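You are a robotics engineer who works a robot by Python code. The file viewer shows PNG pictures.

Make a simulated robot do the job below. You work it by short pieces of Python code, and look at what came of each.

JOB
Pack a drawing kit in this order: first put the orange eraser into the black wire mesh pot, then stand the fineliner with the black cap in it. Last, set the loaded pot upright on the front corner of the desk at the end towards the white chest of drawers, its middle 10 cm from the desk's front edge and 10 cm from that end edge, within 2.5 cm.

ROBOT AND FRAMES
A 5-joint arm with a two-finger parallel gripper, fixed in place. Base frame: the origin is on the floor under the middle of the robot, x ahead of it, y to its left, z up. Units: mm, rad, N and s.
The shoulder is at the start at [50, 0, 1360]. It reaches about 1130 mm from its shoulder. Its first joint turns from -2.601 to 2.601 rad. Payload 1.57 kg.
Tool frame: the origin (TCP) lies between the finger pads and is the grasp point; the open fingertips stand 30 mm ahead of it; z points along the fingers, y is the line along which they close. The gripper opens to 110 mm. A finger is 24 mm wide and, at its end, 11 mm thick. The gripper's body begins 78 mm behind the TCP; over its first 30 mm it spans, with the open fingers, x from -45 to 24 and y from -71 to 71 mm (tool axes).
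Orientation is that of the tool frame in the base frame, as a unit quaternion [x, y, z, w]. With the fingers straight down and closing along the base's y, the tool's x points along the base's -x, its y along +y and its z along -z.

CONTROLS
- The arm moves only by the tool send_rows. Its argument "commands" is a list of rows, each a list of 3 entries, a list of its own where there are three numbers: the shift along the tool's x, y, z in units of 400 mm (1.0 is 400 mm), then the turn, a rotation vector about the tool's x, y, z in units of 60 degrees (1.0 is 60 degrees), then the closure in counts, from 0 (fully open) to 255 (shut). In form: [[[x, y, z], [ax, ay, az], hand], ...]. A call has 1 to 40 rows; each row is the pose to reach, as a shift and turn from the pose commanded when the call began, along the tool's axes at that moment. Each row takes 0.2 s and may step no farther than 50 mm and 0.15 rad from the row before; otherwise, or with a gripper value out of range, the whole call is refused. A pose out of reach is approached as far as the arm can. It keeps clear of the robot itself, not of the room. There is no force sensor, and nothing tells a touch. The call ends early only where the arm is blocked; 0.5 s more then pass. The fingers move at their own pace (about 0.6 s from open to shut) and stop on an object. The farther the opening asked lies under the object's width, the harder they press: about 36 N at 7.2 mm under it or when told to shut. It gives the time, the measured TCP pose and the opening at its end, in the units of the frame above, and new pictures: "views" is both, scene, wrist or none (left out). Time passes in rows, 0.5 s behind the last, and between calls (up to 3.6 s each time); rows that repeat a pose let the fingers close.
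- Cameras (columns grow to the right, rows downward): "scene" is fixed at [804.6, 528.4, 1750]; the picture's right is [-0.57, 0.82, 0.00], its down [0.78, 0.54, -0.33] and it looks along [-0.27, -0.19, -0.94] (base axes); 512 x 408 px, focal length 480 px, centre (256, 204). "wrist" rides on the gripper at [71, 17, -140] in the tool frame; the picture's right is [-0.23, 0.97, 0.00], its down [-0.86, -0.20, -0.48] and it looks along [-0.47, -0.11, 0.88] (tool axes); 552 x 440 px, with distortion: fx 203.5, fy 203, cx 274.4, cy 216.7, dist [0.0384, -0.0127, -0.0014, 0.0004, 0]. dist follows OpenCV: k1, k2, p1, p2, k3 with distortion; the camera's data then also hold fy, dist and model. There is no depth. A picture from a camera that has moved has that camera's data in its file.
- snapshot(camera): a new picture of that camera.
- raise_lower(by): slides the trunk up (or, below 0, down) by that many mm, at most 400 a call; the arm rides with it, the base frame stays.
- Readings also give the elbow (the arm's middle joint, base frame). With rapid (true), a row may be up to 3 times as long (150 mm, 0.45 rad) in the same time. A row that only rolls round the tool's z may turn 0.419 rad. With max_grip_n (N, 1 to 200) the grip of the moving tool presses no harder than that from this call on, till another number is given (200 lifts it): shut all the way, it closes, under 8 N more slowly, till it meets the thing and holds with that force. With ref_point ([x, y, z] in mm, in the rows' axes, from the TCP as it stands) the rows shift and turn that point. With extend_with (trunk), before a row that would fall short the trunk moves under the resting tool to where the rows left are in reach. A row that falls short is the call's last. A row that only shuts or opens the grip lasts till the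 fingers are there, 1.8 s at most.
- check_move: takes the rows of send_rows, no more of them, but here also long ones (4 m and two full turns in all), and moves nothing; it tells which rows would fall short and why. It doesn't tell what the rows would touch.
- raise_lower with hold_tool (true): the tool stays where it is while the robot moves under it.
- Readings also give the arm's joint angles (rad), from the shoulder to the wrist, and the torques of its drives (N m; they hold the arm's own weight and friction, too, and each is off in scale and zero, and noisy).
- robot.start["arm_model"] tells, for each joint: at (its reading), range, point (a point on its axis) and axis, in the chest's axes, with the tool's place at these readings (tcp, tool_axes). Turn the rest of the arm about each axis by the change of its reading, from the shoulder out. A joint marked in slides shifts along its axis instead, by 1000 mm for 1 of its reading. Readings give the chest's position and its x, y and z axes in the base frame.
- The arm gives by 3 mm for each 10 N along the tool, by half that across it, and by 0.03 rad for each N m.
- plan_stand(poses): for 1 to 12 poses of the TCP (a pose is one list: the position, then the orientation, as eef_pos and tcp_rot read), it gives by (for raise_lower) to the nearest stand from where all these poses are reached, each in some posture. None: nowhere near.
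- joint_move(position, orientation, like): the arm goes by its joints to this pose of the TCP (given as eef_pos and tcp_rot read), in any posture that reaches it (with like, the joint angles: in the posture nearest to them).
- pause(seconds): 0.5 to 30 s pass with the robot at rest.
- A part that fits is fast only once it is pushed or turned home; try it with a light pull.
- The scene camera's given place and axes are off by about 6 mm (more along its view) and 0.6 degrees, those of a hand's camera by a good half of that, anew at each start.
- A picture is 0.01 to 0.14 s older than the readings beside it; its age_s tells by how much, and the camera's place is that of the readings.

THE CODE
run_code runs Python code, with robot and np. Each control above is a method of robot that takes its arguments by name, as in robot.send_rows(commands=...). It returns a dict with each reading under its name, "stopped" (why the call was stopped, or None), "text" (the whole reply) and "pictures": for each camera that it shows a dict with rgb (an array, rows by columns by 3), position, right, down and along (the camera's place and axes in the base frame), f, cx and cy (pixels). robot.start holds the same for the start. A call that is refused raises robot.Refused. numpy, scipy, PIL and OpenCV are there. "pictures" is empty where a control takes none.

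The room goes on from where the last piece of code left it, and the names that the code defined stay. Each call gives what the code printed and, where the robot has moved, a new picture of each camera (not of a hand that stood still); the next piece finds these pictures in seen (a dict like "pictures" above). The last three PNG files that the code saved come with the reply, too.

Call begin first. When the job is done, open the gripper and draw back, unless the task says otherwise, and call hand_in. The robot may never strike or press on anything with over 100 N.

Request:
begin()

```text
The code runs in /workdir/runs/start0.
time_s: 0.0
eef_pos: [472.0, 364.4, 1122.6]
tcp_rot: [0.0, 1.0, 0.0, -0.001]
opening: 109.9
joint angles: [-0.712, 0.0, 0.0, 0.038, 0.0, -1.571, 0.712]
joint torques: [-0.12, 0.21, 0.02, 0.02, 0.03, 0.01, 0.0]
elbow: [396.0, 298.4, 1362.0]
trunk travel left (down, up): [-855.0, 115.0]
chest position: [-0.1, -0.2, 1360.7]
chest axes: [[1.0, 0.0, 0.0], [0.0, 1.0, 0.0], [0.0, 0.0, 1.0]]
at 0 s; pictures: scene, wrist
```

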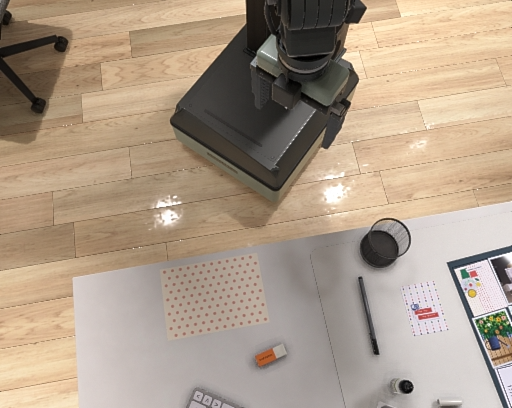

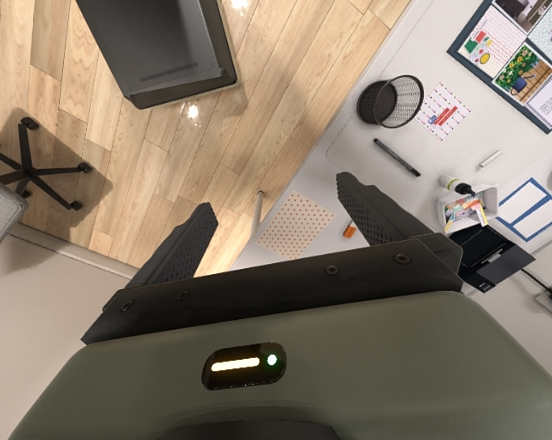

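```python
import json
from PIL import Image
s=robot.start
for k,v in s.items():
    if k=='pictures':
        for c,p in v.items():
            print(c,{kk:(vv if kk!='rgb' else vv.shape) for kk,vv in p.items()})
    else: print(k,v)
for c,p in s['pictures'].items():
    im=Image.fromarray(p['rgb']); im.resize((im.width*2,im.height*2),Image.LANCZOS).save(f'{c}0.png')
```

```text
stopped None
text time_s: 0.0
eef_pos: [472.0, 364.4, 1122.6]
tcp_rot: [0.0, 1.0, 0.0, -0.001]
opening: 109.9
joint angles: [-0.712, 0.0, 0.0, 0.038, 0.0, -1.571, 0.712]
joint torques: [-0.12, 0.21, 0.02, 0.02, 0.03, 0.01, 0.0]
elbow: [396.0, 298.4, 1362.0]
trunk travel left (down, up): [-855.0, 115.0]
chest position: [-0.1, -0.2, 1360.7]
chest axes: [[1.0, 0.0, 0.0], [0.0, 1.0, 0.0], [0.0, 0.0, 1.0]]
time_s 0.0
eef_pos [472.0, 364.4, 1122.6]
tcp_rot [0.0, 1.0, 0.0, -0.001]
opening 109.9
joint angles [-0.712, 0.0, 0.0, 0.038, 0.0, -1.571, 0.712]
joint torques [-0.12, 0.21, 0.02, 0.02, 0.03, 0.01, 0.0]
elbow [396.0, 298.4, 1362.0]
trunk travel left (down, up) [-855.0, 115.0]
chest position [-0.1, -0.2, 1360.7]
chest axes [[1.0, 0.0, 0.0], [0.0, 1.0, 0.0], [0.0, 0.0, 1.0]]
scene {'position': array([ 804.6,  528.4, 1750. ]), 'right': array([-0.5688,  0.8224,  0.    ]), 'down': array([ 0.7752,  0.5362, -0.334 ]), 'along': array([-0.2747, -0.19  , -0.9426]), 'f': 479.9, 'cx': 256.0, 'cy': 204.0, 'age_s': 0.079, 'rgb': (408, 512, 3)}
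wrist {'position': array([ 401.9,  381.6, 1263. ]), 'right': array([2.276e-01, 9.738e-01, 2.000e-04]), 'down': array([ 0.8554, -0.2   ,  0.4778]), 'along': array([ 0.4653, -0.1085, -0.8785]), 'f': 203.5, 'cx': 274.4, 'cy': 216.7, 'fy': 203.0, 'dist': array([ 0.0384, -0.0127, -0.0014,  0.0004,  0.    ]), 'model': 'radial', 'age_s': 0.04, 'rgb': (440, 552, 3)}
arm_model {'at': [-0.71279, 0.00017, 0.0, 0.03822, 0.0, -1.5708, 0.71279], 'range': [[-2.56563, 2.56563], [0.0, 0.0], [0.0, 0.0], [0.0, 0.38397], [-2.86234, 2.86234], [-2.00713, 2.00713], [-3.00197, 3.00197]], 'point': [[50.0, -0.1, -109.8], [50.0, -0.1, 0.2], [352.6, 261.5, 0.2], [396.7, 299.7, 0.2], [396.7, 299.7, 0.2], [472.4, 365.0, 0.2], [472.4, 365.0, -64.8]], 'axis': [[0.0, 0.0, -1.0], [0.0, 0.0, 0.0], [0.0, 0.0, 0.0], [0.7565, 0.654, 0.0], [0.7565, 0.654, 0.0], [0.654, -0.7565, 0.0001], [0.0001, 0.0, -1.0]], 'slides': [False, False, False, True, False, False, False], 'tcp': [472.4, 365.0, -237.8], 'tool_axes': [[-1.0, -0.0001, -0.0001], [-0.0001, 1.0, 0.0], [0.0001, 0.0, -1.0]]}
at 0 s; pictures: scene0.png, wrist0.png
```

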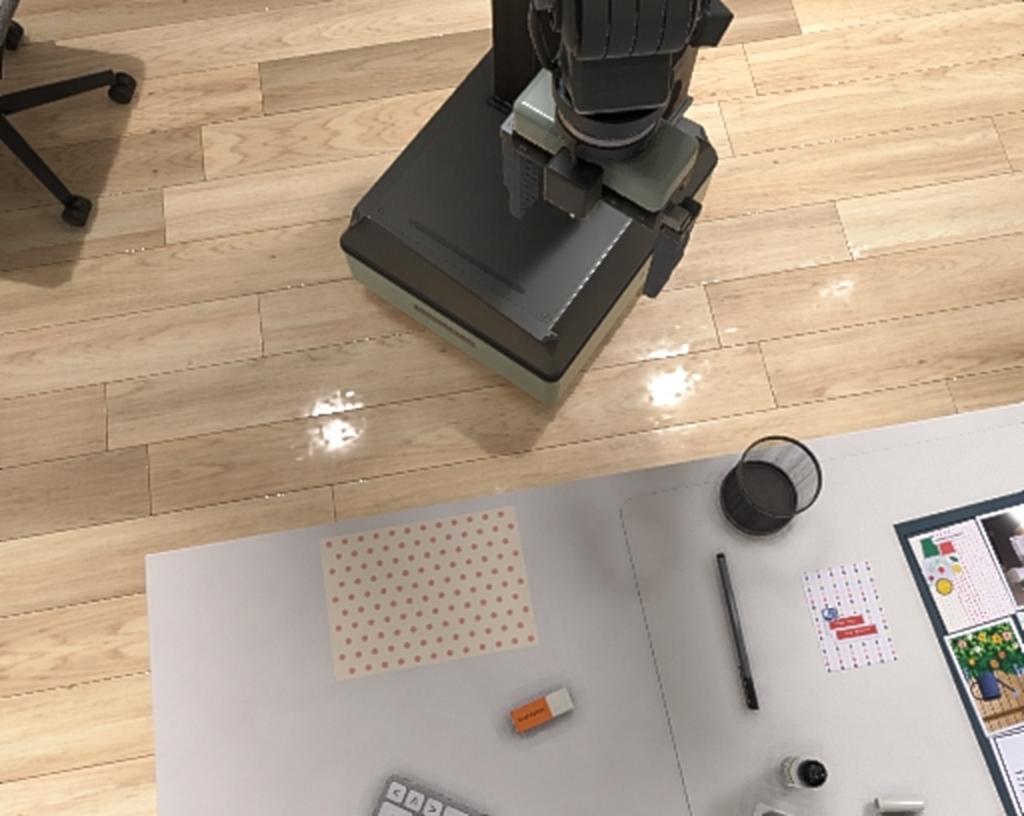

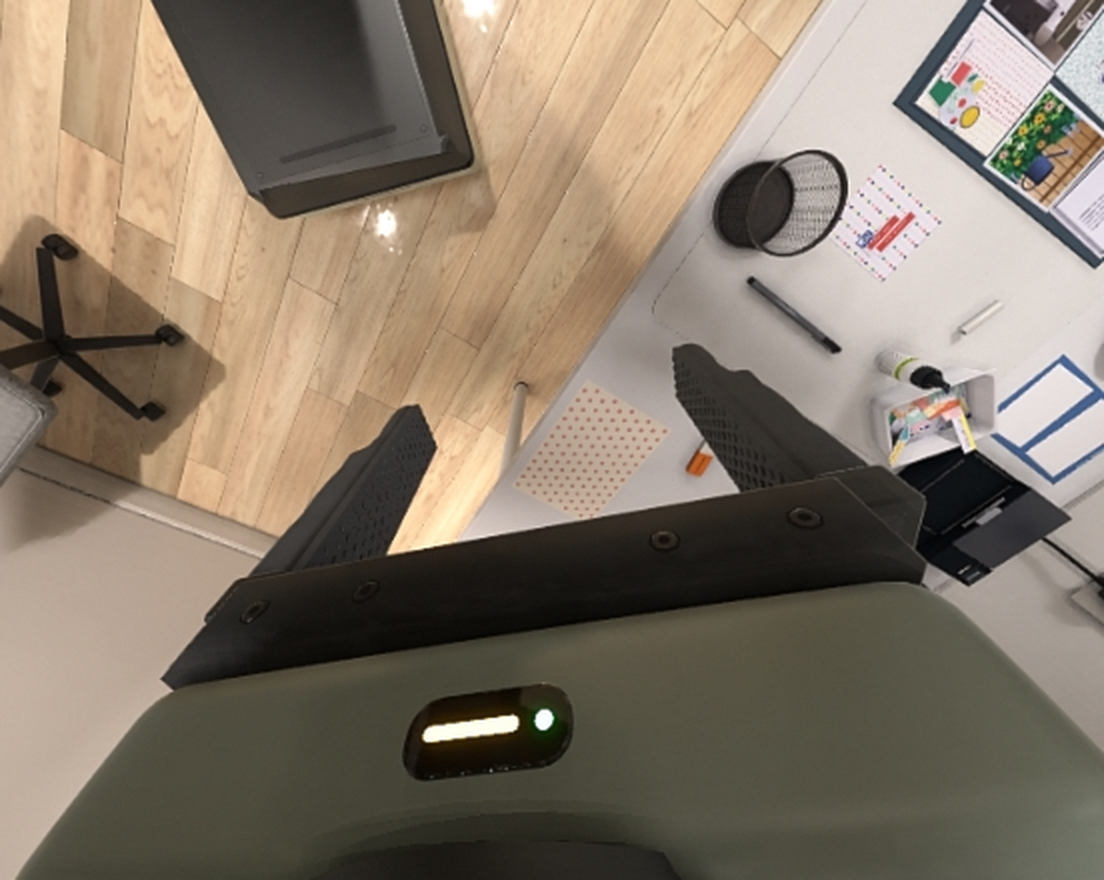

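```python
import cv2
from scipy.spatial.transform import Rotation as Rot, Slerp
np.set_printoptions(precision=1,suppress=True)
def Rcam(p): return np.array([p['right'],p['down'],p['along']]).T
def Kc(p): return np.array([[p['f'],0,p['cx']],[0,p.get('fy',p['f']),p['cy']],[0,0,1.]])
def Dc(p): return np.array(p.get('dist',np.zeros(5)),float)
def ray(p,uv):
    n=cv2.undistortPointsIter(np.array([[uv]],float),Kc(p),Dc(p),None,None,(3,100,1e-9))[0,0]
    d=Rcam(p)@np.array([n[0],n[1],1.]); return np.array(p['position'],float),d/np.linalg.norm(d)
def onz(p,uv,z):
    o,d=ray(p,uv); return o+d*(z-o[2])/d[2]
def proj(p,X):
    X=np.atleast_2d(np.array(X,float)); c=(X-p['position'])@Rcam(p)
    return cv2.projectPoints(c,np.zeros(3),np.zeros(3),Kc(p),Dc(p))[0][:,0]
def tri(obs):
    A=np.zeros((3,3));b=np.zeros(3);rs=[]
    for p,uv in obs:
        o,d=ray(p,uv);M=np.eye(3)-np.outer(d,d);A+=M;b+=M@o;rs.append((o,M))
    X=np.linalg.solve(A,b);return X,[round(float(np.linalg.norm(M@(X-o))),1) for o,M in rs]
def save(p,name,box=None,k=2):
    im=Image.fromarray(p['rgb'])
    if box: im=im.crop(box)
    im.resize((int(im.width*k),int(im.height*k)),Image.LANCZOS).save(name)
S0=s['pictures']['scene'];W0=s['pictures']['wrist']
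for n,a,b in [('pen a',(720/2,555/2),(751/2,281/2)),('pen b',(754/2,709/2),(838/2,351/2)),('paper',(514/2,506/2),(588/2,379/2)),('paper2',(538/2,645/2),(671/2,428/2)),('paper3',(320/2,539/2),(512/2,485/2)),('mag',(894/2,524/2),(893/2,102/2)),('potbase',(759/2,497/2),(755/2,205/2)),('potrim',(781/2,476/2),(799/2,202/2))]:
    print(n,tri([(S0,a),(W0,b)]))
```

```text
pen a (array([526.3, 596.9, 754.6]), [2.4, 2.4])
pen b (array([639.1, 703.5, 752.9]), [1.8, 1.8])
paper (array([603.8, 389.9, 751.1]), [1.9, 1.9])
paper2 (array([708.2, 492.1, 743.1]), [1.7, 1.7])
paper3 (array([748.8, 243.1, 750.1]), [0.6, 0.6])
mag (array([390.3, 733.3, 745.1]), [2.5, 2.5])
potbase (array([448.5, 599.9, 753.5]), [1.9, 1.9])
potrim (array([447.8, 601.4, 838. ]), [1.5, 1.5])
at 0 s; pictures: none, as the robot has not moved
```

```python
for n,uv in [('corner',(146/2,555/2)),('edge r',(1023/2,404/2)),('end edge',(160/2,815/2)),('eraser',(541/2,711/2))]:
    print(n,onz(S0,uv,750))
last=dict(s)
cmd={'p':np.array(s['eef_pos'],float),'R':Rot.from_quat(s['tcp_rot']),'g':0}
def upd(r):
    global last
    last=r
    print('t',r.get('time_s'),'pos',r['eef_pos'],'q',r['tcp_rot'],'open',r['opening'],'J',r['joint angles'],'chest',r['chest position'][2],'stopped',r['stopped'])
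def Rdown(yaw):  # yaw deg: tool -x points along azimuth yaw
    return Rot.from_euler('z',yaw,degrees=True)*Rot.from_quat([0,1,0,0])
def Rpitch(az,pitch,roll=0):  # fingers tilted by pitch from straight down toward azimuth az
    return Rot.from_euler('z',az,degrees=True)*Rot.from_euler('y',-pitch,degrees=True)*Rot.from_quat([0,1,0,0])*Rot.from_euler('z',roll,degrees=True)
def wristpose(az,r,z,pitch,roll=0):
    R=Rpitch(az,pitch,roll); w=np.array([50+r*np.cos(np.radians(az)),r*np.sin(np.radians(az)),z])
    return w+R.apply([0,0,238.]),R
def jm(p,R,like=None):
    kw=dict(position=[float(x) for x in p],orientation=[float(x) for x in R.as_quat()])
    if like is not None: kw['like']=like
    r=robot.joint_move(**kw); upd(r); cmd['p']=np.array(p,float);cmd['R']=R
    return r
def snap(c):
    return robot.snapshot(camera=c)['pictures'][c]
p,R=wristpose(41,540,1360,65,180)
print(p,robot.plan_stand(poses=[list(map(float,p))+list(map(float,R.as_quat()))])['text'])
p,R=wristpose(41,540,1360,65,0)
r=jm(p,R); print(r['text'])
L1=snap('wrist'); save(L1,'l1.png')
```

```text
corner [865.9 104.3 750. ]
edge r [187.6 789.4 750. ]
end edge [1046.8  284.7  750. ]
eraser [759.6 532.3 750. ]
[ 620.3  495.8 1259.4] by: None
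t 2.1 pos [620.4, 495.6, 1259.6] q [-0.293, 0.792, 0.186, 0.502] open 109.9 J [-0.717, 0.0, 0.0, 0.019, -0.01, -0.438, 0.012] chest 1360.7 stopped None
time_s: 2.1
eef_pos: [620.4, 495.6, 1259.6]
tcp_rot: [-0.293, 0.792, 0.186, 0.502]
opening: 109.9
joint angles: [-0.717, 0.0, 0.0, 0.019, -0.01, -0.438, 0.012]
joint torques: [0.41, 0.22, 0.0, -0.17, 0.0, 1.17, 0.03]
elbow: [381.7, 289.8, 1359.7]
trunk travel left (down, up): [-855.0, 115.0]
chest position: [-0.1, -0.3, 1360.7]
chest axes: [[1.0, 0.0, 0.0], [0.0, 1.0, 0.0], [0.0, 0.0, 1.0]]
at 2 s; pictures: scene, wrist, l1.png
```

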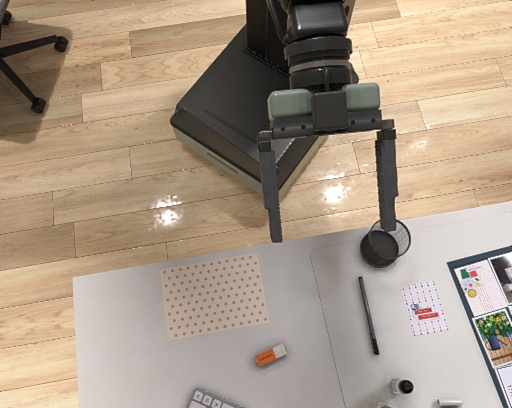

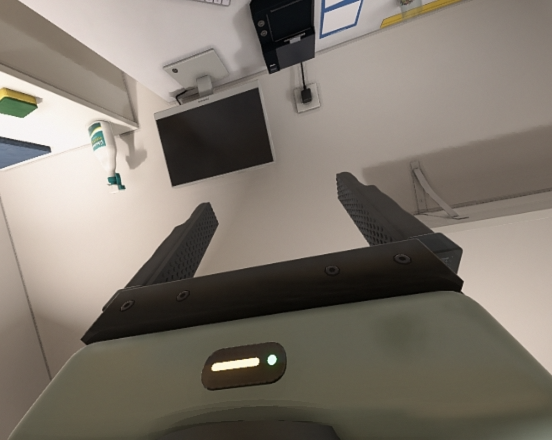

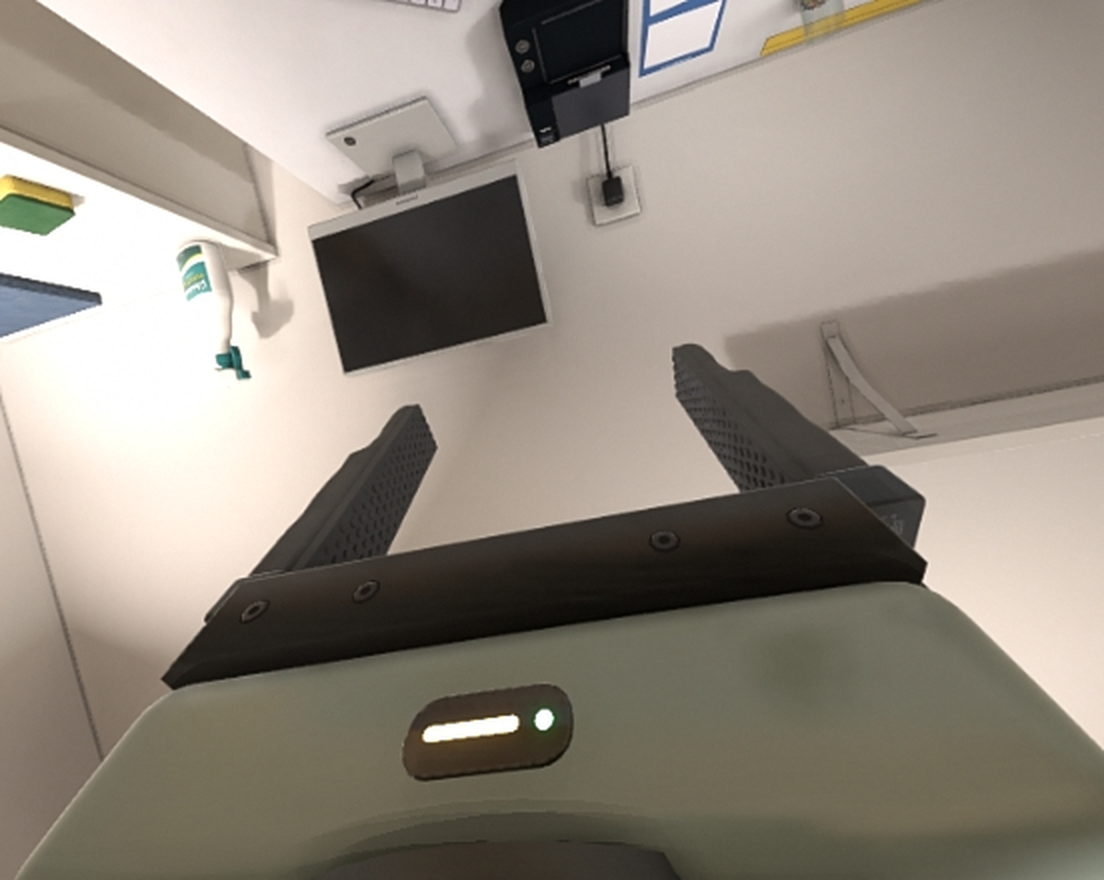

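```python
def saveR(p,name,k=2):
    im=Image.fromarray(p['rgb']).rotate(180); im.resize((int(im.width*k),int(im.height*k)),Image.LANCZOS).save(name)
p,R=wristpose(10,530,1360,40,0); r=jm(p,R)
p,R=wristpose(-15,530,1360,45,0); r=jm(p,R)
L2=snap('wrist'); saveR(L2,'l2.png')
p,R=wristpose(20,530,1360,30,0); r=jm(p,R)
p,R=wristpose(45,530,1360,30,0); r=jm(p,R)
L3=snap('wrist'); saveR(L3,'l3.png')
p,R=wristpose(75,530,1360,35,0); r=jm(p,R)
L4=snap('wrist'); saveR(L4,'l4.png')
```

```text
t 3.9 pos [723.6, 119.1, 1178.3] q [-0.085, 0.935, 0.034, 0.342] open 109.9 J [-0.171, 0.0, 0.0, 0.01, 0.014, -0.871, -0.017] chest 1360.7 stopped None
t 5.6 pos [725.5, -181.1, 1191.1] q [0.122, 0.916, -0.049, 0.379] open 109.9 J [0.264, 0.0, 0.0, 0.01, 0.003, -0.787, 0.0] chest 1360.7 stopped None
t 7.6 pos [658.1, 223.0, 1153.8] q [-0.167, 0.952, 0.044, 0.254] open 109.9 J [-0.353, 0.0, 0.0, 0.01, -0.005, -1.049, 0.007] chest 1360.7 stopped None
t 9.3 pos [510.0, 460.0, 1154.7] q [-0.37, 0.892, 0.097, 0.239] open 109.9 J [-0.787, 0.0, 0.0, 0.01, -0.005, -1.049, 0.003] chest 1360.7 stopped None
t 11.2 pos [221.7, 643.3, 1164.7] q [-0.58, 0.758, 0.182, 0.238] open 109.9 J [-1.311, 0.0, 0.0, 0.01, -0.005, -0.962, 0.007] chest 1360.7 stopped None
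at 11 s; pictures: scene, wrist, l2.png, l3.png, l4.png
```

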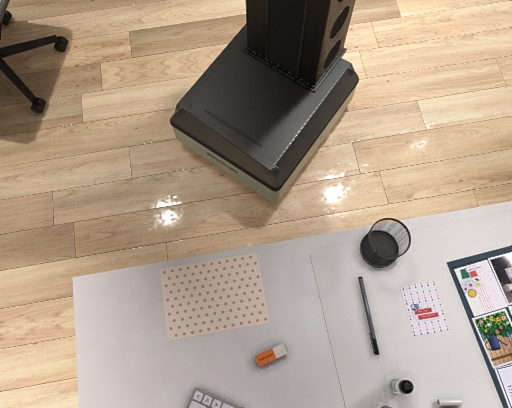

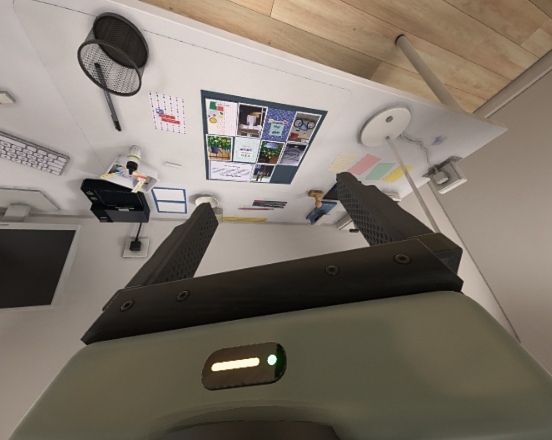

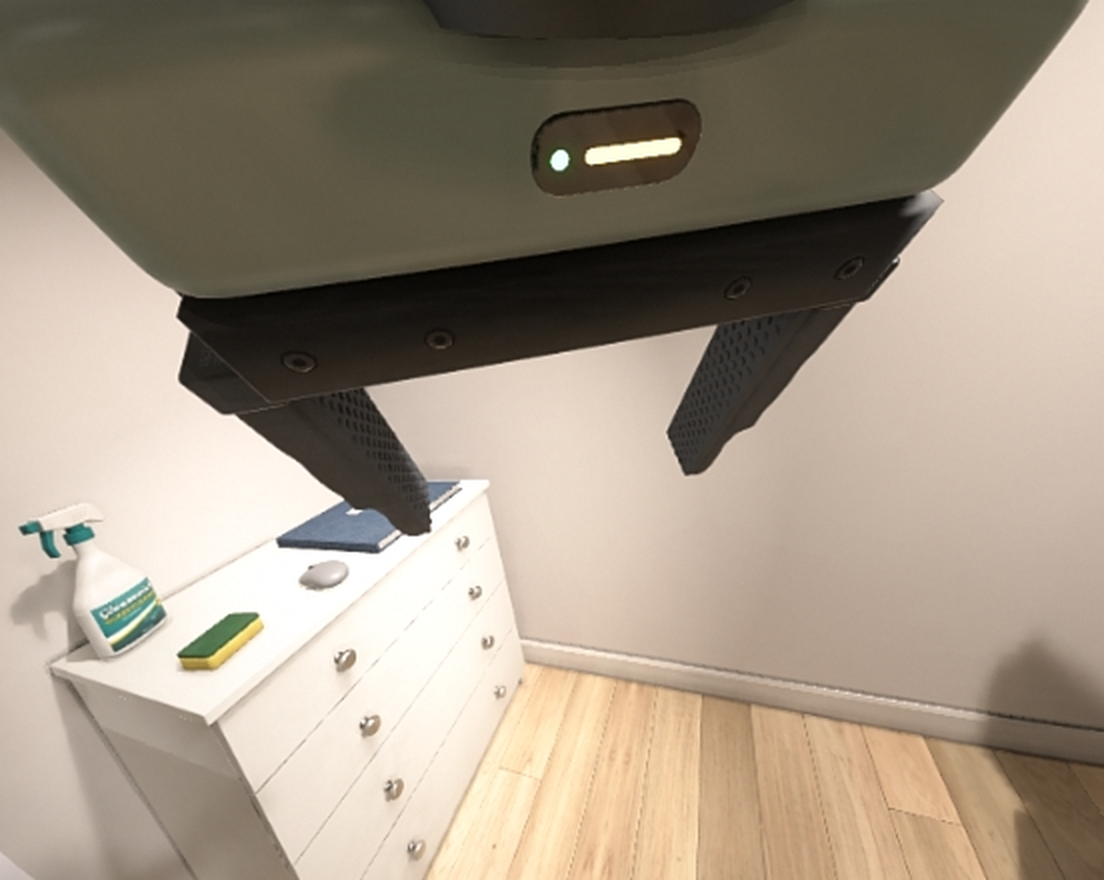

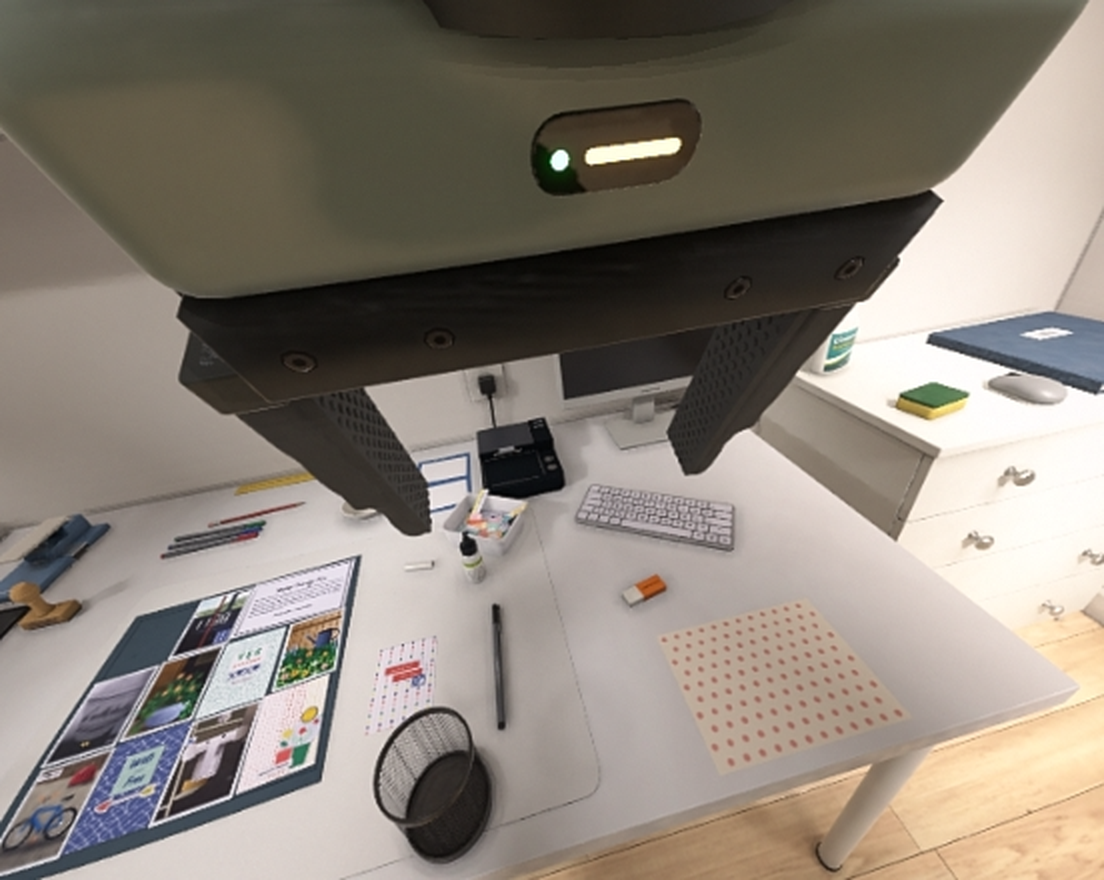

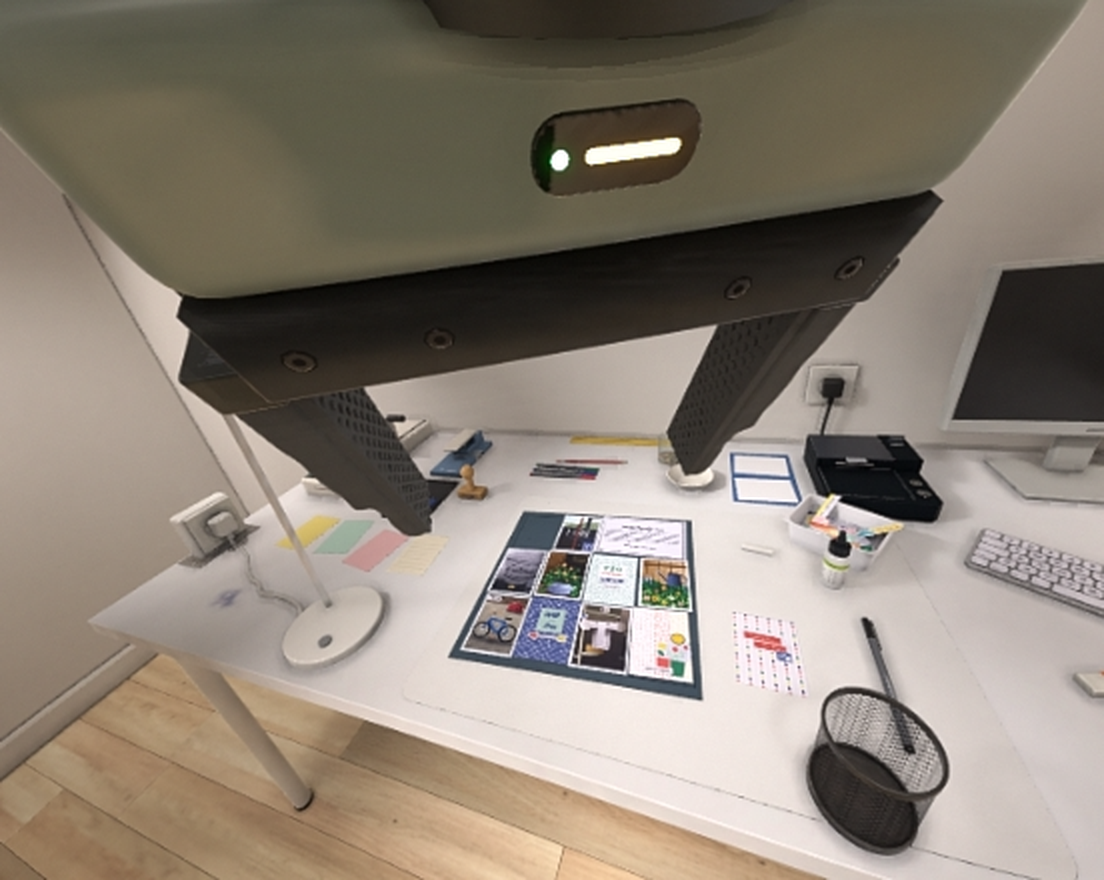

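```python
p,R=wristpose(50,560,1360,20,0); r=jm(p,R)
p,R=wristpose(45,720,1360,0,0); r=jm(p,R)
def rows_to(wps,g=None,step=30.,astep=0.1):
    p0,R0=cmd['p'],cmd['R']; rows=[]; pa,Ra=p0,R0
    g=cmd['g'] if g is None else g
    for pb,Rb in wps:
        pb=np.array(pb,float)
        n=max(1,int(np.ceil(max(np.linalg.norm(pb-pa)/step,(Ra.inv()*Rb).magnitude()/astep))))
        sl=Slerp([0,1],Rot.concatenate([Ra,Rb]))
        for i in range(1,n+1):
            t=i/n; pp=pa+(pb-pa)*t; RR=sl(t)
            rows.append([list(map(float,R0.inv().apply(pp-p0)/400)),list(map(float,(R0.inv()*RR).as_rotvec()/(np.pi/3))),g])
        pa,Ra=pb,Rb
    return rows
for dz in (-30,-60,-150,-350):
    print(dz,robot.check_move(commands=rows_to([(cmd['p']+[0,0,dz],cmd['R'])]))['text'])
```

```text
t 12.9 pos [462.7, 491.1, 1136.7] q [-0.415, 0.893, 0.075, 0.156] open 109.9 J [-0.871, 0.0, 0.0, 0.04, 0.003, -1.222, 0.0] chest 1360.4 stopped None
t 14.6 pos [558.9, 508.5, 1123.5] q [-0.383, 0.924, 0.002, 0.002] open 109.9 J [-0.784, 0.0, 0.0, 0.199, 0.002, -1.567, -0.003] chest 1360.6 stopped None
-30 would fall short: row 1 (row 1: the arm can't take that pose from this posture; short by 30.0 mm and 0.0 rad; no clear posture reaches the last pose from here; with extend_with the robot looks for a place from which the rows are in reach)
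-60 would fall short: row 1, 2 (row 1: the arm can't take that pose from this posture; short by 30.0 mm and 0.0 rad; no clear posture reaches the last pose from here; with extend_with the robot looks for a place from which the rows are in reach)
-150 would fall short: row 1, 2, 3, 4, 5 (row 1: the arm can't take that pose from this posture; short by 30.0 mm and 0.0 rad; the last pose is in reach with the trunk moved by -150.0 mm; with extend_with the robot looks for a place from which the rows are in reach)
-350 would fall short: row 1, 2, 3, 4, 5, 6, 7, 8, 9, 10, 11, 12 (row 1: the arm can't take that pose from this posture; short by 29.0 mm and 0.0 rad; the last pose is in reach with the trunk moved by -350.0 mm; with extend_with the robot looks for a place from which the rows are in reach)
at 15 s; pictures: scene, wrist
```

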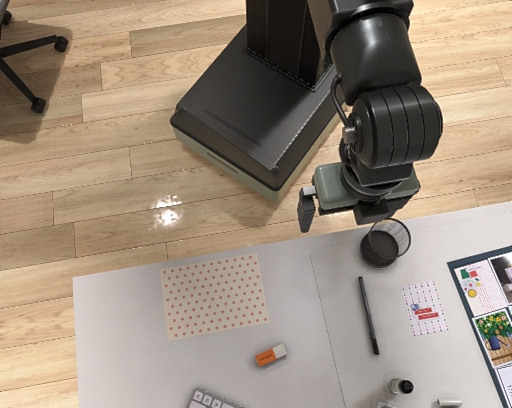

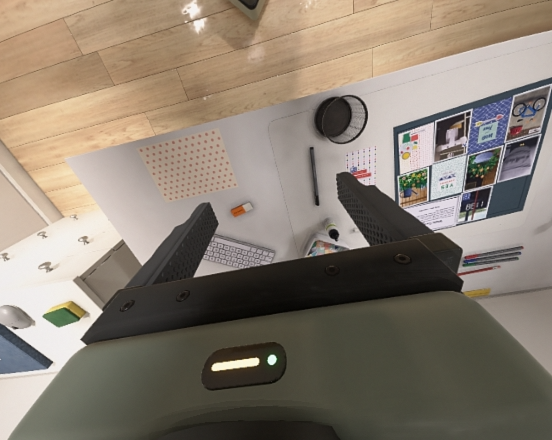

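```python
V={'W0':W0,'L3':L3,'L4':L4,'A0':seen['wrist']}
S1=seen['scene']
def go(wps,g=None,step=25.,astep=0.1,hold=1,views='none',check=True,**kw):
    rows=rows_to(wps,g,step,astep); rows+= [rows[-1]]*hold
    assert len(rows)<=40,len(rows)
    if check:
        t=robot.check_move(commands=rows)['text']
        if 'would fall short' in t: print('CHECK:',t); raise RuntimeError('short')
    r=robot.send_rows(commands=rows,views=views,**kw); upd(r)
    cmd['p']=np.array(wps[-1][0],float);cmd['R']=wps[-1][1]
    if g is not None: cmd['g']=g
    if r['stopped']: raise RuntimeError(r['text'])
    return r
def lift(dz):
    r=robot.raise_lower(by=float(dz)); upd(r); cmd['p']=cmd['p']+[0,0,dz]
    if r['stopped']: raise RuntimeError(r['text'])
    return r
def toz(z): return lift(z-last['eef_pos'][2])
def xy(x,y,yaw,**kw): return go([([x,y,cmd['p'][2]],Rdown(yaw))],**kw)
r=lift(-170); print(r['text'])
V['A1']=snap('wrist')
xy(690,490,40); V['A2']=snap('wrist')
save(V['A1'],'a1.png');save(V['A2'],'a2.png')
```

```text
t 17.0 pos [559.3, 509.3, 952.9] q [-0.383, 0.924, 0.002, 0.003] open 109.9 J [-0.785, 0.0, 0.0, 0.199, 0.002, -1.566, -0.003] chest 1190.3 stopped None
time_s: 17.0
eef_pos: [559.3, 509.3, 952.9]
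tcp_rot: [-0.383, 0.924, 0.002, 0.003]
opening: 109.9
joint angles: [-0.785, 0.0, 0.0, 0.199, 0.002, -1.566, -0.003]
joint torques: [0.11, 0.23, 0.02, 0.19, 0.01, 0.0, 0.01]
elbow: [486.7, 435.9, 1191.5]
trunk travel left (down, up): [-685.0, 285.0]
chest position: [-1.3, 0.1, 1190.3]
chest axes: [[1.0, 0.0, 0.0], [0.0, 1.0, 0.0], [0.0, 0.0, 1.0]]
t 18.5 pos [691.8, 492.0, 952.2] q [-0.342, 0.94, 0.001, -0.003] open 109.9 J [-0.653, 0.0, 0.0, 0.288, 0.003, -1.576, -0.045] chest 1190.3 stopped None
at 19 s; pictures: scene, wrist, a1.png, a2.png
```

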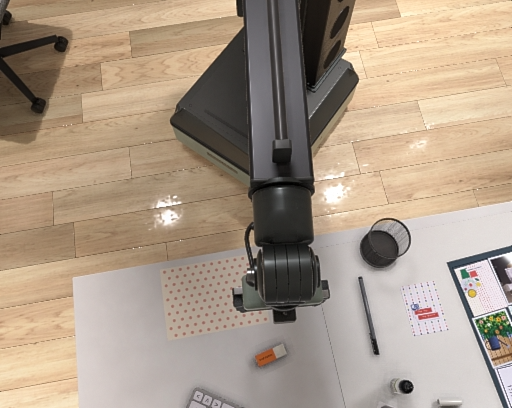

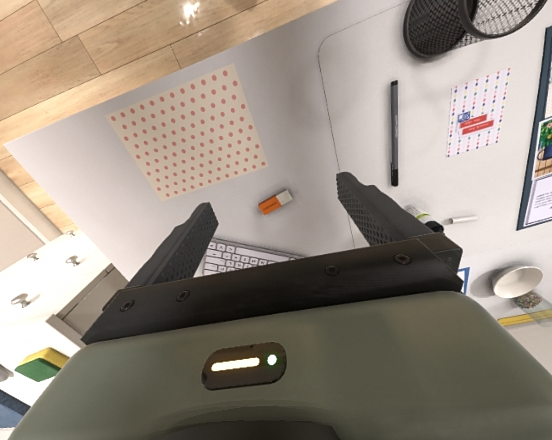

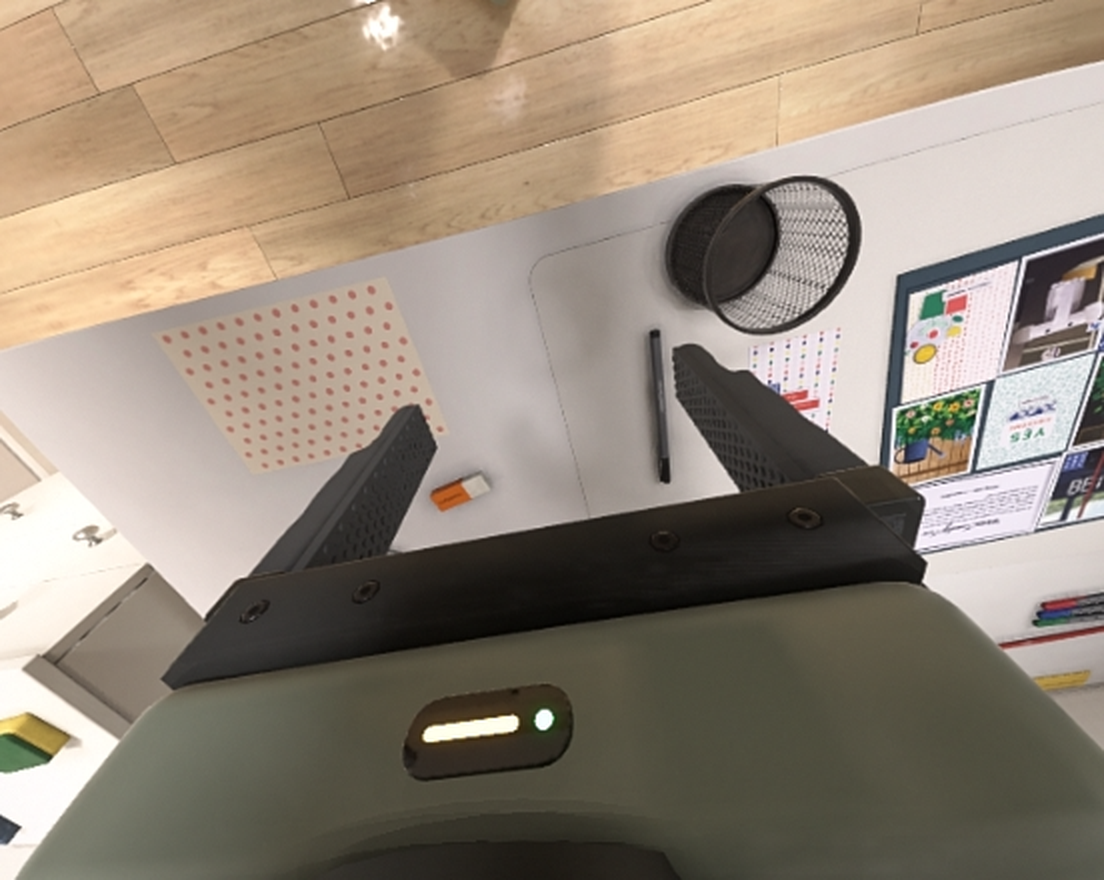

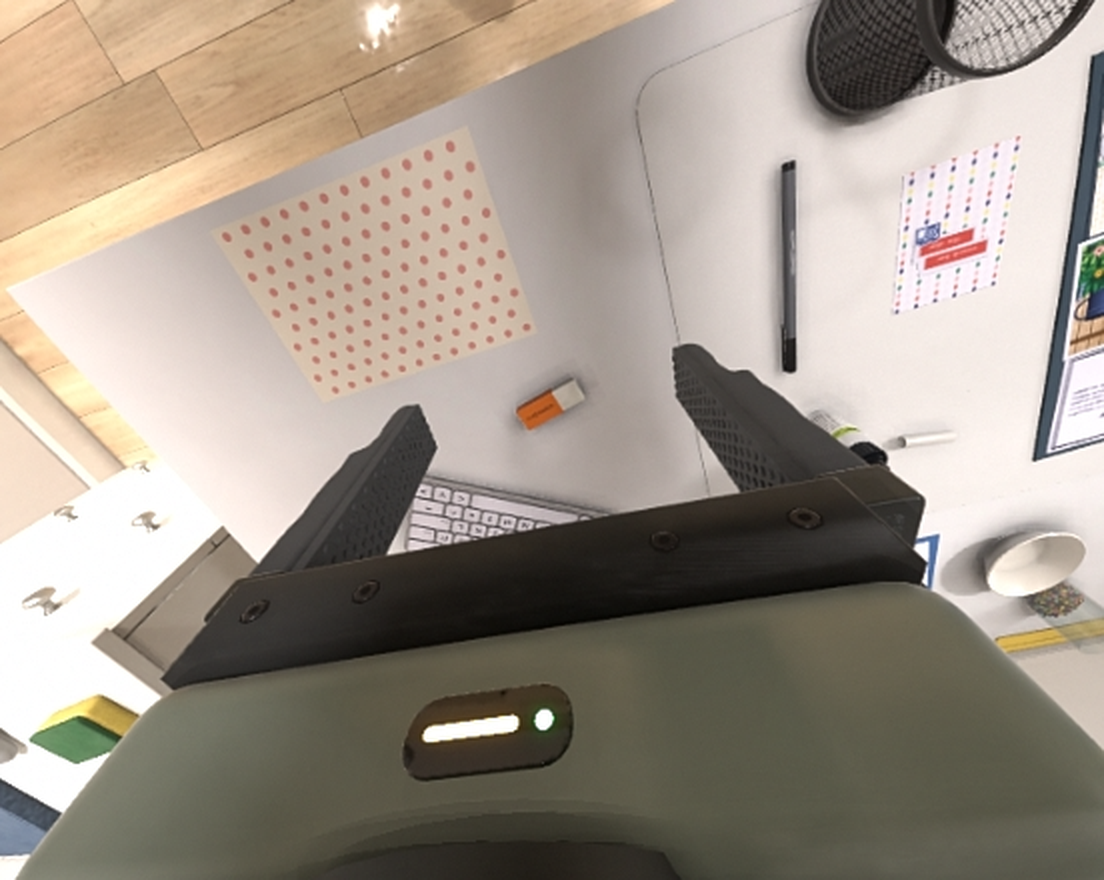

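```python
xy(740,400,-60); V['B1']=snap('wrist')
xy(740,400,30); V['B2']=snap('wrist')
xy(700,440,120); V['B3']=snap('wrist')
xy(720,400,185); V['B4']=snap('wrist')
def sheet(ps,name,k=1.5):
    w,h=int(552*k),int(440*k); n=len(ps); c=2; rr=(n+1)//2
    im=Image.new('RGB',(w*c,h*rr))
    for i,p in enumerate(ps): im.paste(Image.fromarray(p['rgb']).resize((w,h),Image.LANCZOS),((i%2)*w,(i//2)*h))
    im.save(name)
sheet([V[k] for k in ['B1','B2','B3','B4']],'b.png')
```

```text
t 22.5 pos [741.1, 400.0, 953.4] q [0.502, 0.865, 0.001, 0.0] open 109.9 J [-0.525, 0.0, 0.0, 0.278, 0.0, -1.569, 1.578] chest 1190.3 stopped None
t 26.1 pos [739.4, 400.1, 951.7] q [-0.258, 0.966, 0.002, 0.001] open 109.9 J [-0.524, 0.0, 0.0, 0.278, 0.005, -1.569, 0.002] chest 1190.3 stopped None
t 29.6 pos [699.4, 440.0, 951.7] q [0.867, -0.499, 0.001, -0.001] open 109.9 J [-0.595, 0.0, 0.0, 0.264, 0.0, -1.567, -1.501] chest 1190.3 stopped None
t 32.4 pos [720.6, 400.8, 952.7] q [0.999, 0.045, 0.0, 0.002] open 109.9 J [-0.539, 0.0, 0.0, 0.262, -0.002, -1.573, -2.691] chest 1190.3 stopped None
at 32 s; pictures: scene, wrist, b.png
```

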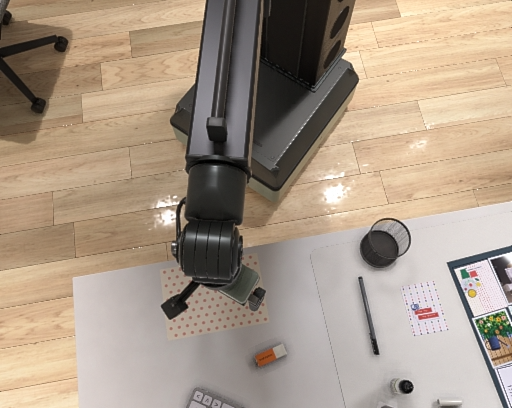

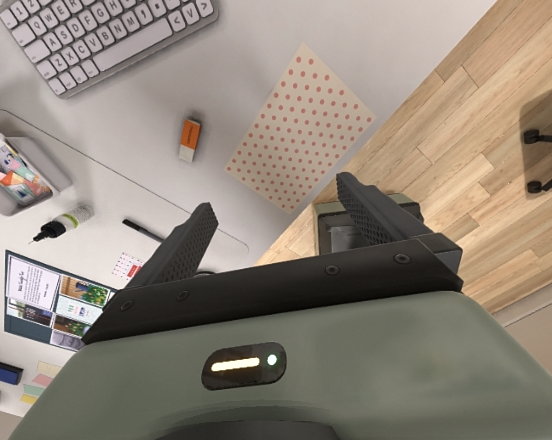

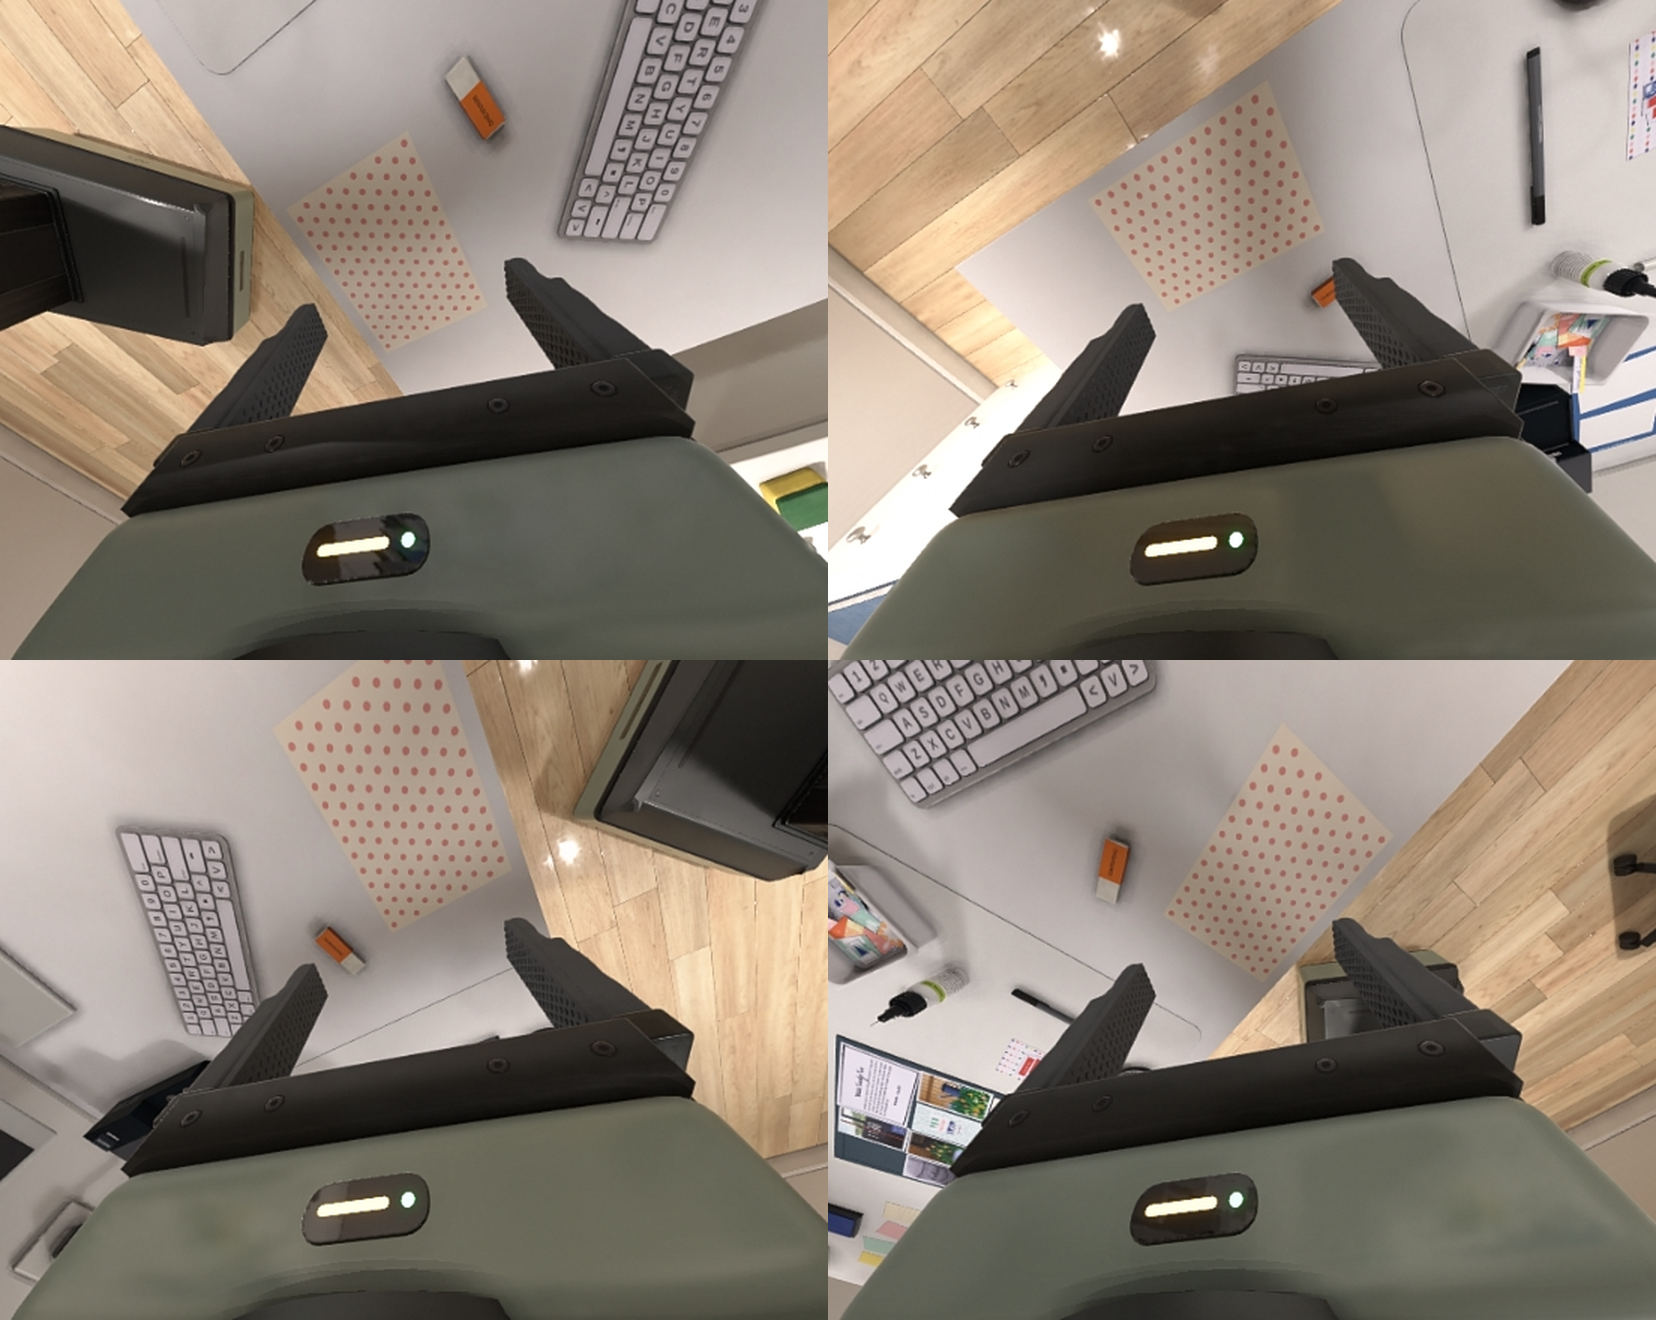

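```python
from scipy import ndimage as ndi
from scipy.optimize import least_squares
from scipy.spatial import cKDTree
from matplotlib.path import Path as MP
```

```text
Traceback (most recent call last):
  File "code8", line 5, in <module>
    from matplotlib.path import Path as MP
ModuleNotFoundError: No module named 'matplotlib'
at 32 s; pictures: none, as the robot has not moved
```

```python
from scipy import ndimage as ndi
from scipy.optimize import least_squares
from scipy.spatial import cKDTree
poly=np.array([[604,390],[708,492],[853,345],[749,243]],np.float32)
def dots(p):
    a=p['rgb'].astype(float); f=(a[...,0]-a[...,1])/(a[...,0]+1)
    f=ndi.gaussian_filter(f,0.8); bg=ndi.median_filter(f,11)
    d=f-bg; mx=(d==ndi.maximum_filter(d,5))&(d>0.05)
    out=[]
    for v,u in zip(*np.nonzero(mx)):
        if v<4 or u<4 or v>a.shape[0]-5 or u>a.shape[1]-5: continue
        if a[v-3:v+4,u-3:u+4].min()<70: continue
        w=np.clip(d[v-3:v+4,u-3:u+4]-0.4*d[v,u],0,None); yy,xx=np.mgrid[-3:4,-3:4]
        uv=(u+(w*xx).sum()/w.sum(),v+(w*yy).sum()/w.sum())
        X=onz(p,uv,750)
        if cv2.pointPolygonTest(poly,(float(X[0]),float(X[1])),True)>0: out.append((*uv,*X[:2]))
    return np.array(out)
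D={k:dots(p) for k,p in V.items() if k!='L4'}; D['S']=dots(S1)
ref=D['A2'][:,2:]; T=cKDTree(ref)
print('spacing',np.median(T.query(ref,k=2)[0][:,1]))
for k,d in D.items():
    dist,i=T.query(d[:,2:]); e=d[:,2:]-ref[i]
    print(k,len(d),np.median(e,0),np.std(e,0))
```

```text
spacing 16.4319949480203
W0 16 [-2.7 -0.5] [0.6 0.9]
L3 120 [-2.  -1.6] [0.5 0.4]
A0 120 [ 1.1 -0.4] [0.5 0.5]
A1 109 [-2.  -0.8] [0.2 0.1]
A2 120 [0. 0.] [0. 0.]
B1 108 [2.2 0.7] [0.2 0.2]
B2 117 [ 0.8 -1.8] [0.3 0.3]
B3 116 [ 1.3 -0.8] [0.3 0.3]
B4 119 [3.  0.5] [0.4 0.5]
S 120 [-2.   2.6] [0.6 0.7]
at 32 s; pictures: none, as the robot has not moved
```

```python
def corr(p,x):
    q=dict(p); R=Rcam(p); q['position']=np.array(p['position'])+R@x[:3]; R2=R@Rot.from_rotvec(x[3:6]).as_matrix()
    q['right'],q['down'],q['along']=R2.T; return q
keys=[k for k in D if k not in('S',)]
M={}
for k in D:
    dist,i=T.query(D[k][:,2:]); ok=dist<6; M[k]=(i[ok],D[k][ok,:2])
nd=len(ref)
def res(x):
    c=x[:6]; z=x[6]; P=np.c_[x[7:7+2*nd].reshape(-1,2),np.full(nd,z)]; pv=x[7+2*nd:].reshape(-1,6)
    out=[c[:3]/3.,c[3:]/0.006]
    for j,k in enumerate(keys):
        q=corr(corr(V[k],c),pv[j]); out+= [((proj(q,P[M[k][0]])-M[k][1])/0.3).ravel(),pv[j,:3]/0.6,pv[j,3:]/0.002]
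    return np.concatenate(out)
x0=np.r_[np.zeros(6),750,ref.ravel(),np.zeros(6*len(keys))]
sol=least_squares(res,x0,x_scale='jac',loss='soft_l1',max_nfev=30)
CW=sol.x[:6]; ZD=sol.x[6]; PD=np.c_[sol.x[7:7+2*nd].reshape(-1,2),np.full(nd,ZD)]
print(CW[:3],np.degrees(CW[3:]).round(2).tolist(),ZD,np.sqrt(np.mean(sol.fun**2)))
pv=sol.x[7+2*nd:].reshape(-1,6)
for j,k in enumerate(keys): print(k,pv[j,:3],np.degrees(pv[j,3:]).round(2).tolist())
VC={k:corr(corr(V[k],CW),pv[j]) for j,k in enumerate(keys)}
def wc(p): return corr(p,CW)
def ortho(p,x0,x1,y0,y1,z,k=4):
    xs=np.arange(x0,x1,1/k); ys=np.arange(y1,y0,-1/k); X,Y=np.meshgrid(xs,ys)
    uv=proj(p,np.c_[X.ravel(),Y.ravel(),np.full(X.size,z)]).reshape(*X.shape,2).astype(np.float32)
    return cv2.remap(p['rgb'],uv[...,0],uv[...,1],cv2.INTER_CUBIC)
def grid(im,x0,y1,k,st=10):
    im=im.copy(); h,w=im.shape[:2]; o=im.copy()
    for x in range(int(np.ceil(x0/st)*st),int(x0+w/k),st):
        u=int((x-x0)*k); cv2.line(o,(u,0),(u,h),(0,160,255),1)
        if x%(2*st)==0: cv2.putText(im,str(x),(u+1,10),0,0.35,(255,0,0),1);cv2.putText(o,str(x),(u+1,10),0,0.35,(255,0,0),1)
    for y in range(int(np.floor(y1/st)*st),int(y1-h/k),-st):
        v=int((y1-y)*k); cv2.line(o,(0,v),(w,v),(0,160,255),1)
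        if y%(2*st)==0: cv2.putText(im,str(y),(1,v-1),0,0.35,(255,0,0),1);cv2.putText(o,str(y),(1,v-1),0,0.35,(255,0,0),1)
    return cv2.addWeighted(im,0.65,o,0.35,0)
ims=[grid(ortho(VC[k],710,810,480,580,ZD+12,5),710,580,5) for k in ['A2','B1','B3','B4']]
Image.fromarray(np.vstack([np.hstack(ims[:2]),np.hstack(ims[2:])])).save('er.png')
```

```text
[ 2.  -0.3  1.3] [0.04, -0.18, -0.08] 743.5421894050036 0.2071755045350926
W0 [-0.   0.2  0.2] [-0.07, -0.0, 0.02]
L3 [-0.1  0.   0.1] [-0.01, 0.02, 0.04]
A0 [ 0.3 -0.3 -0. ] [0.07, 0.05, 0.09]
A1 [ 0.8  0.4 -0.6] [-0.01, 0.03, -0.05]
A2 [-0.1  0.4 -0.6] [0.02, -0.01, -0.08]
B1 [-0.7  0.1 -0.7] [-0.02, -0.07, -0.03]
B2 [-0.  -0.   0.4] [-0.04, -0.02, 0.04]
B3 [-0.5 -0.5  0.3] [0.04, -0.07, -0.07]
B4 [ 0.4 -0.4  1.2] [0.02, 0.05, 0.01]
at 32 s; pictures: er.png
```

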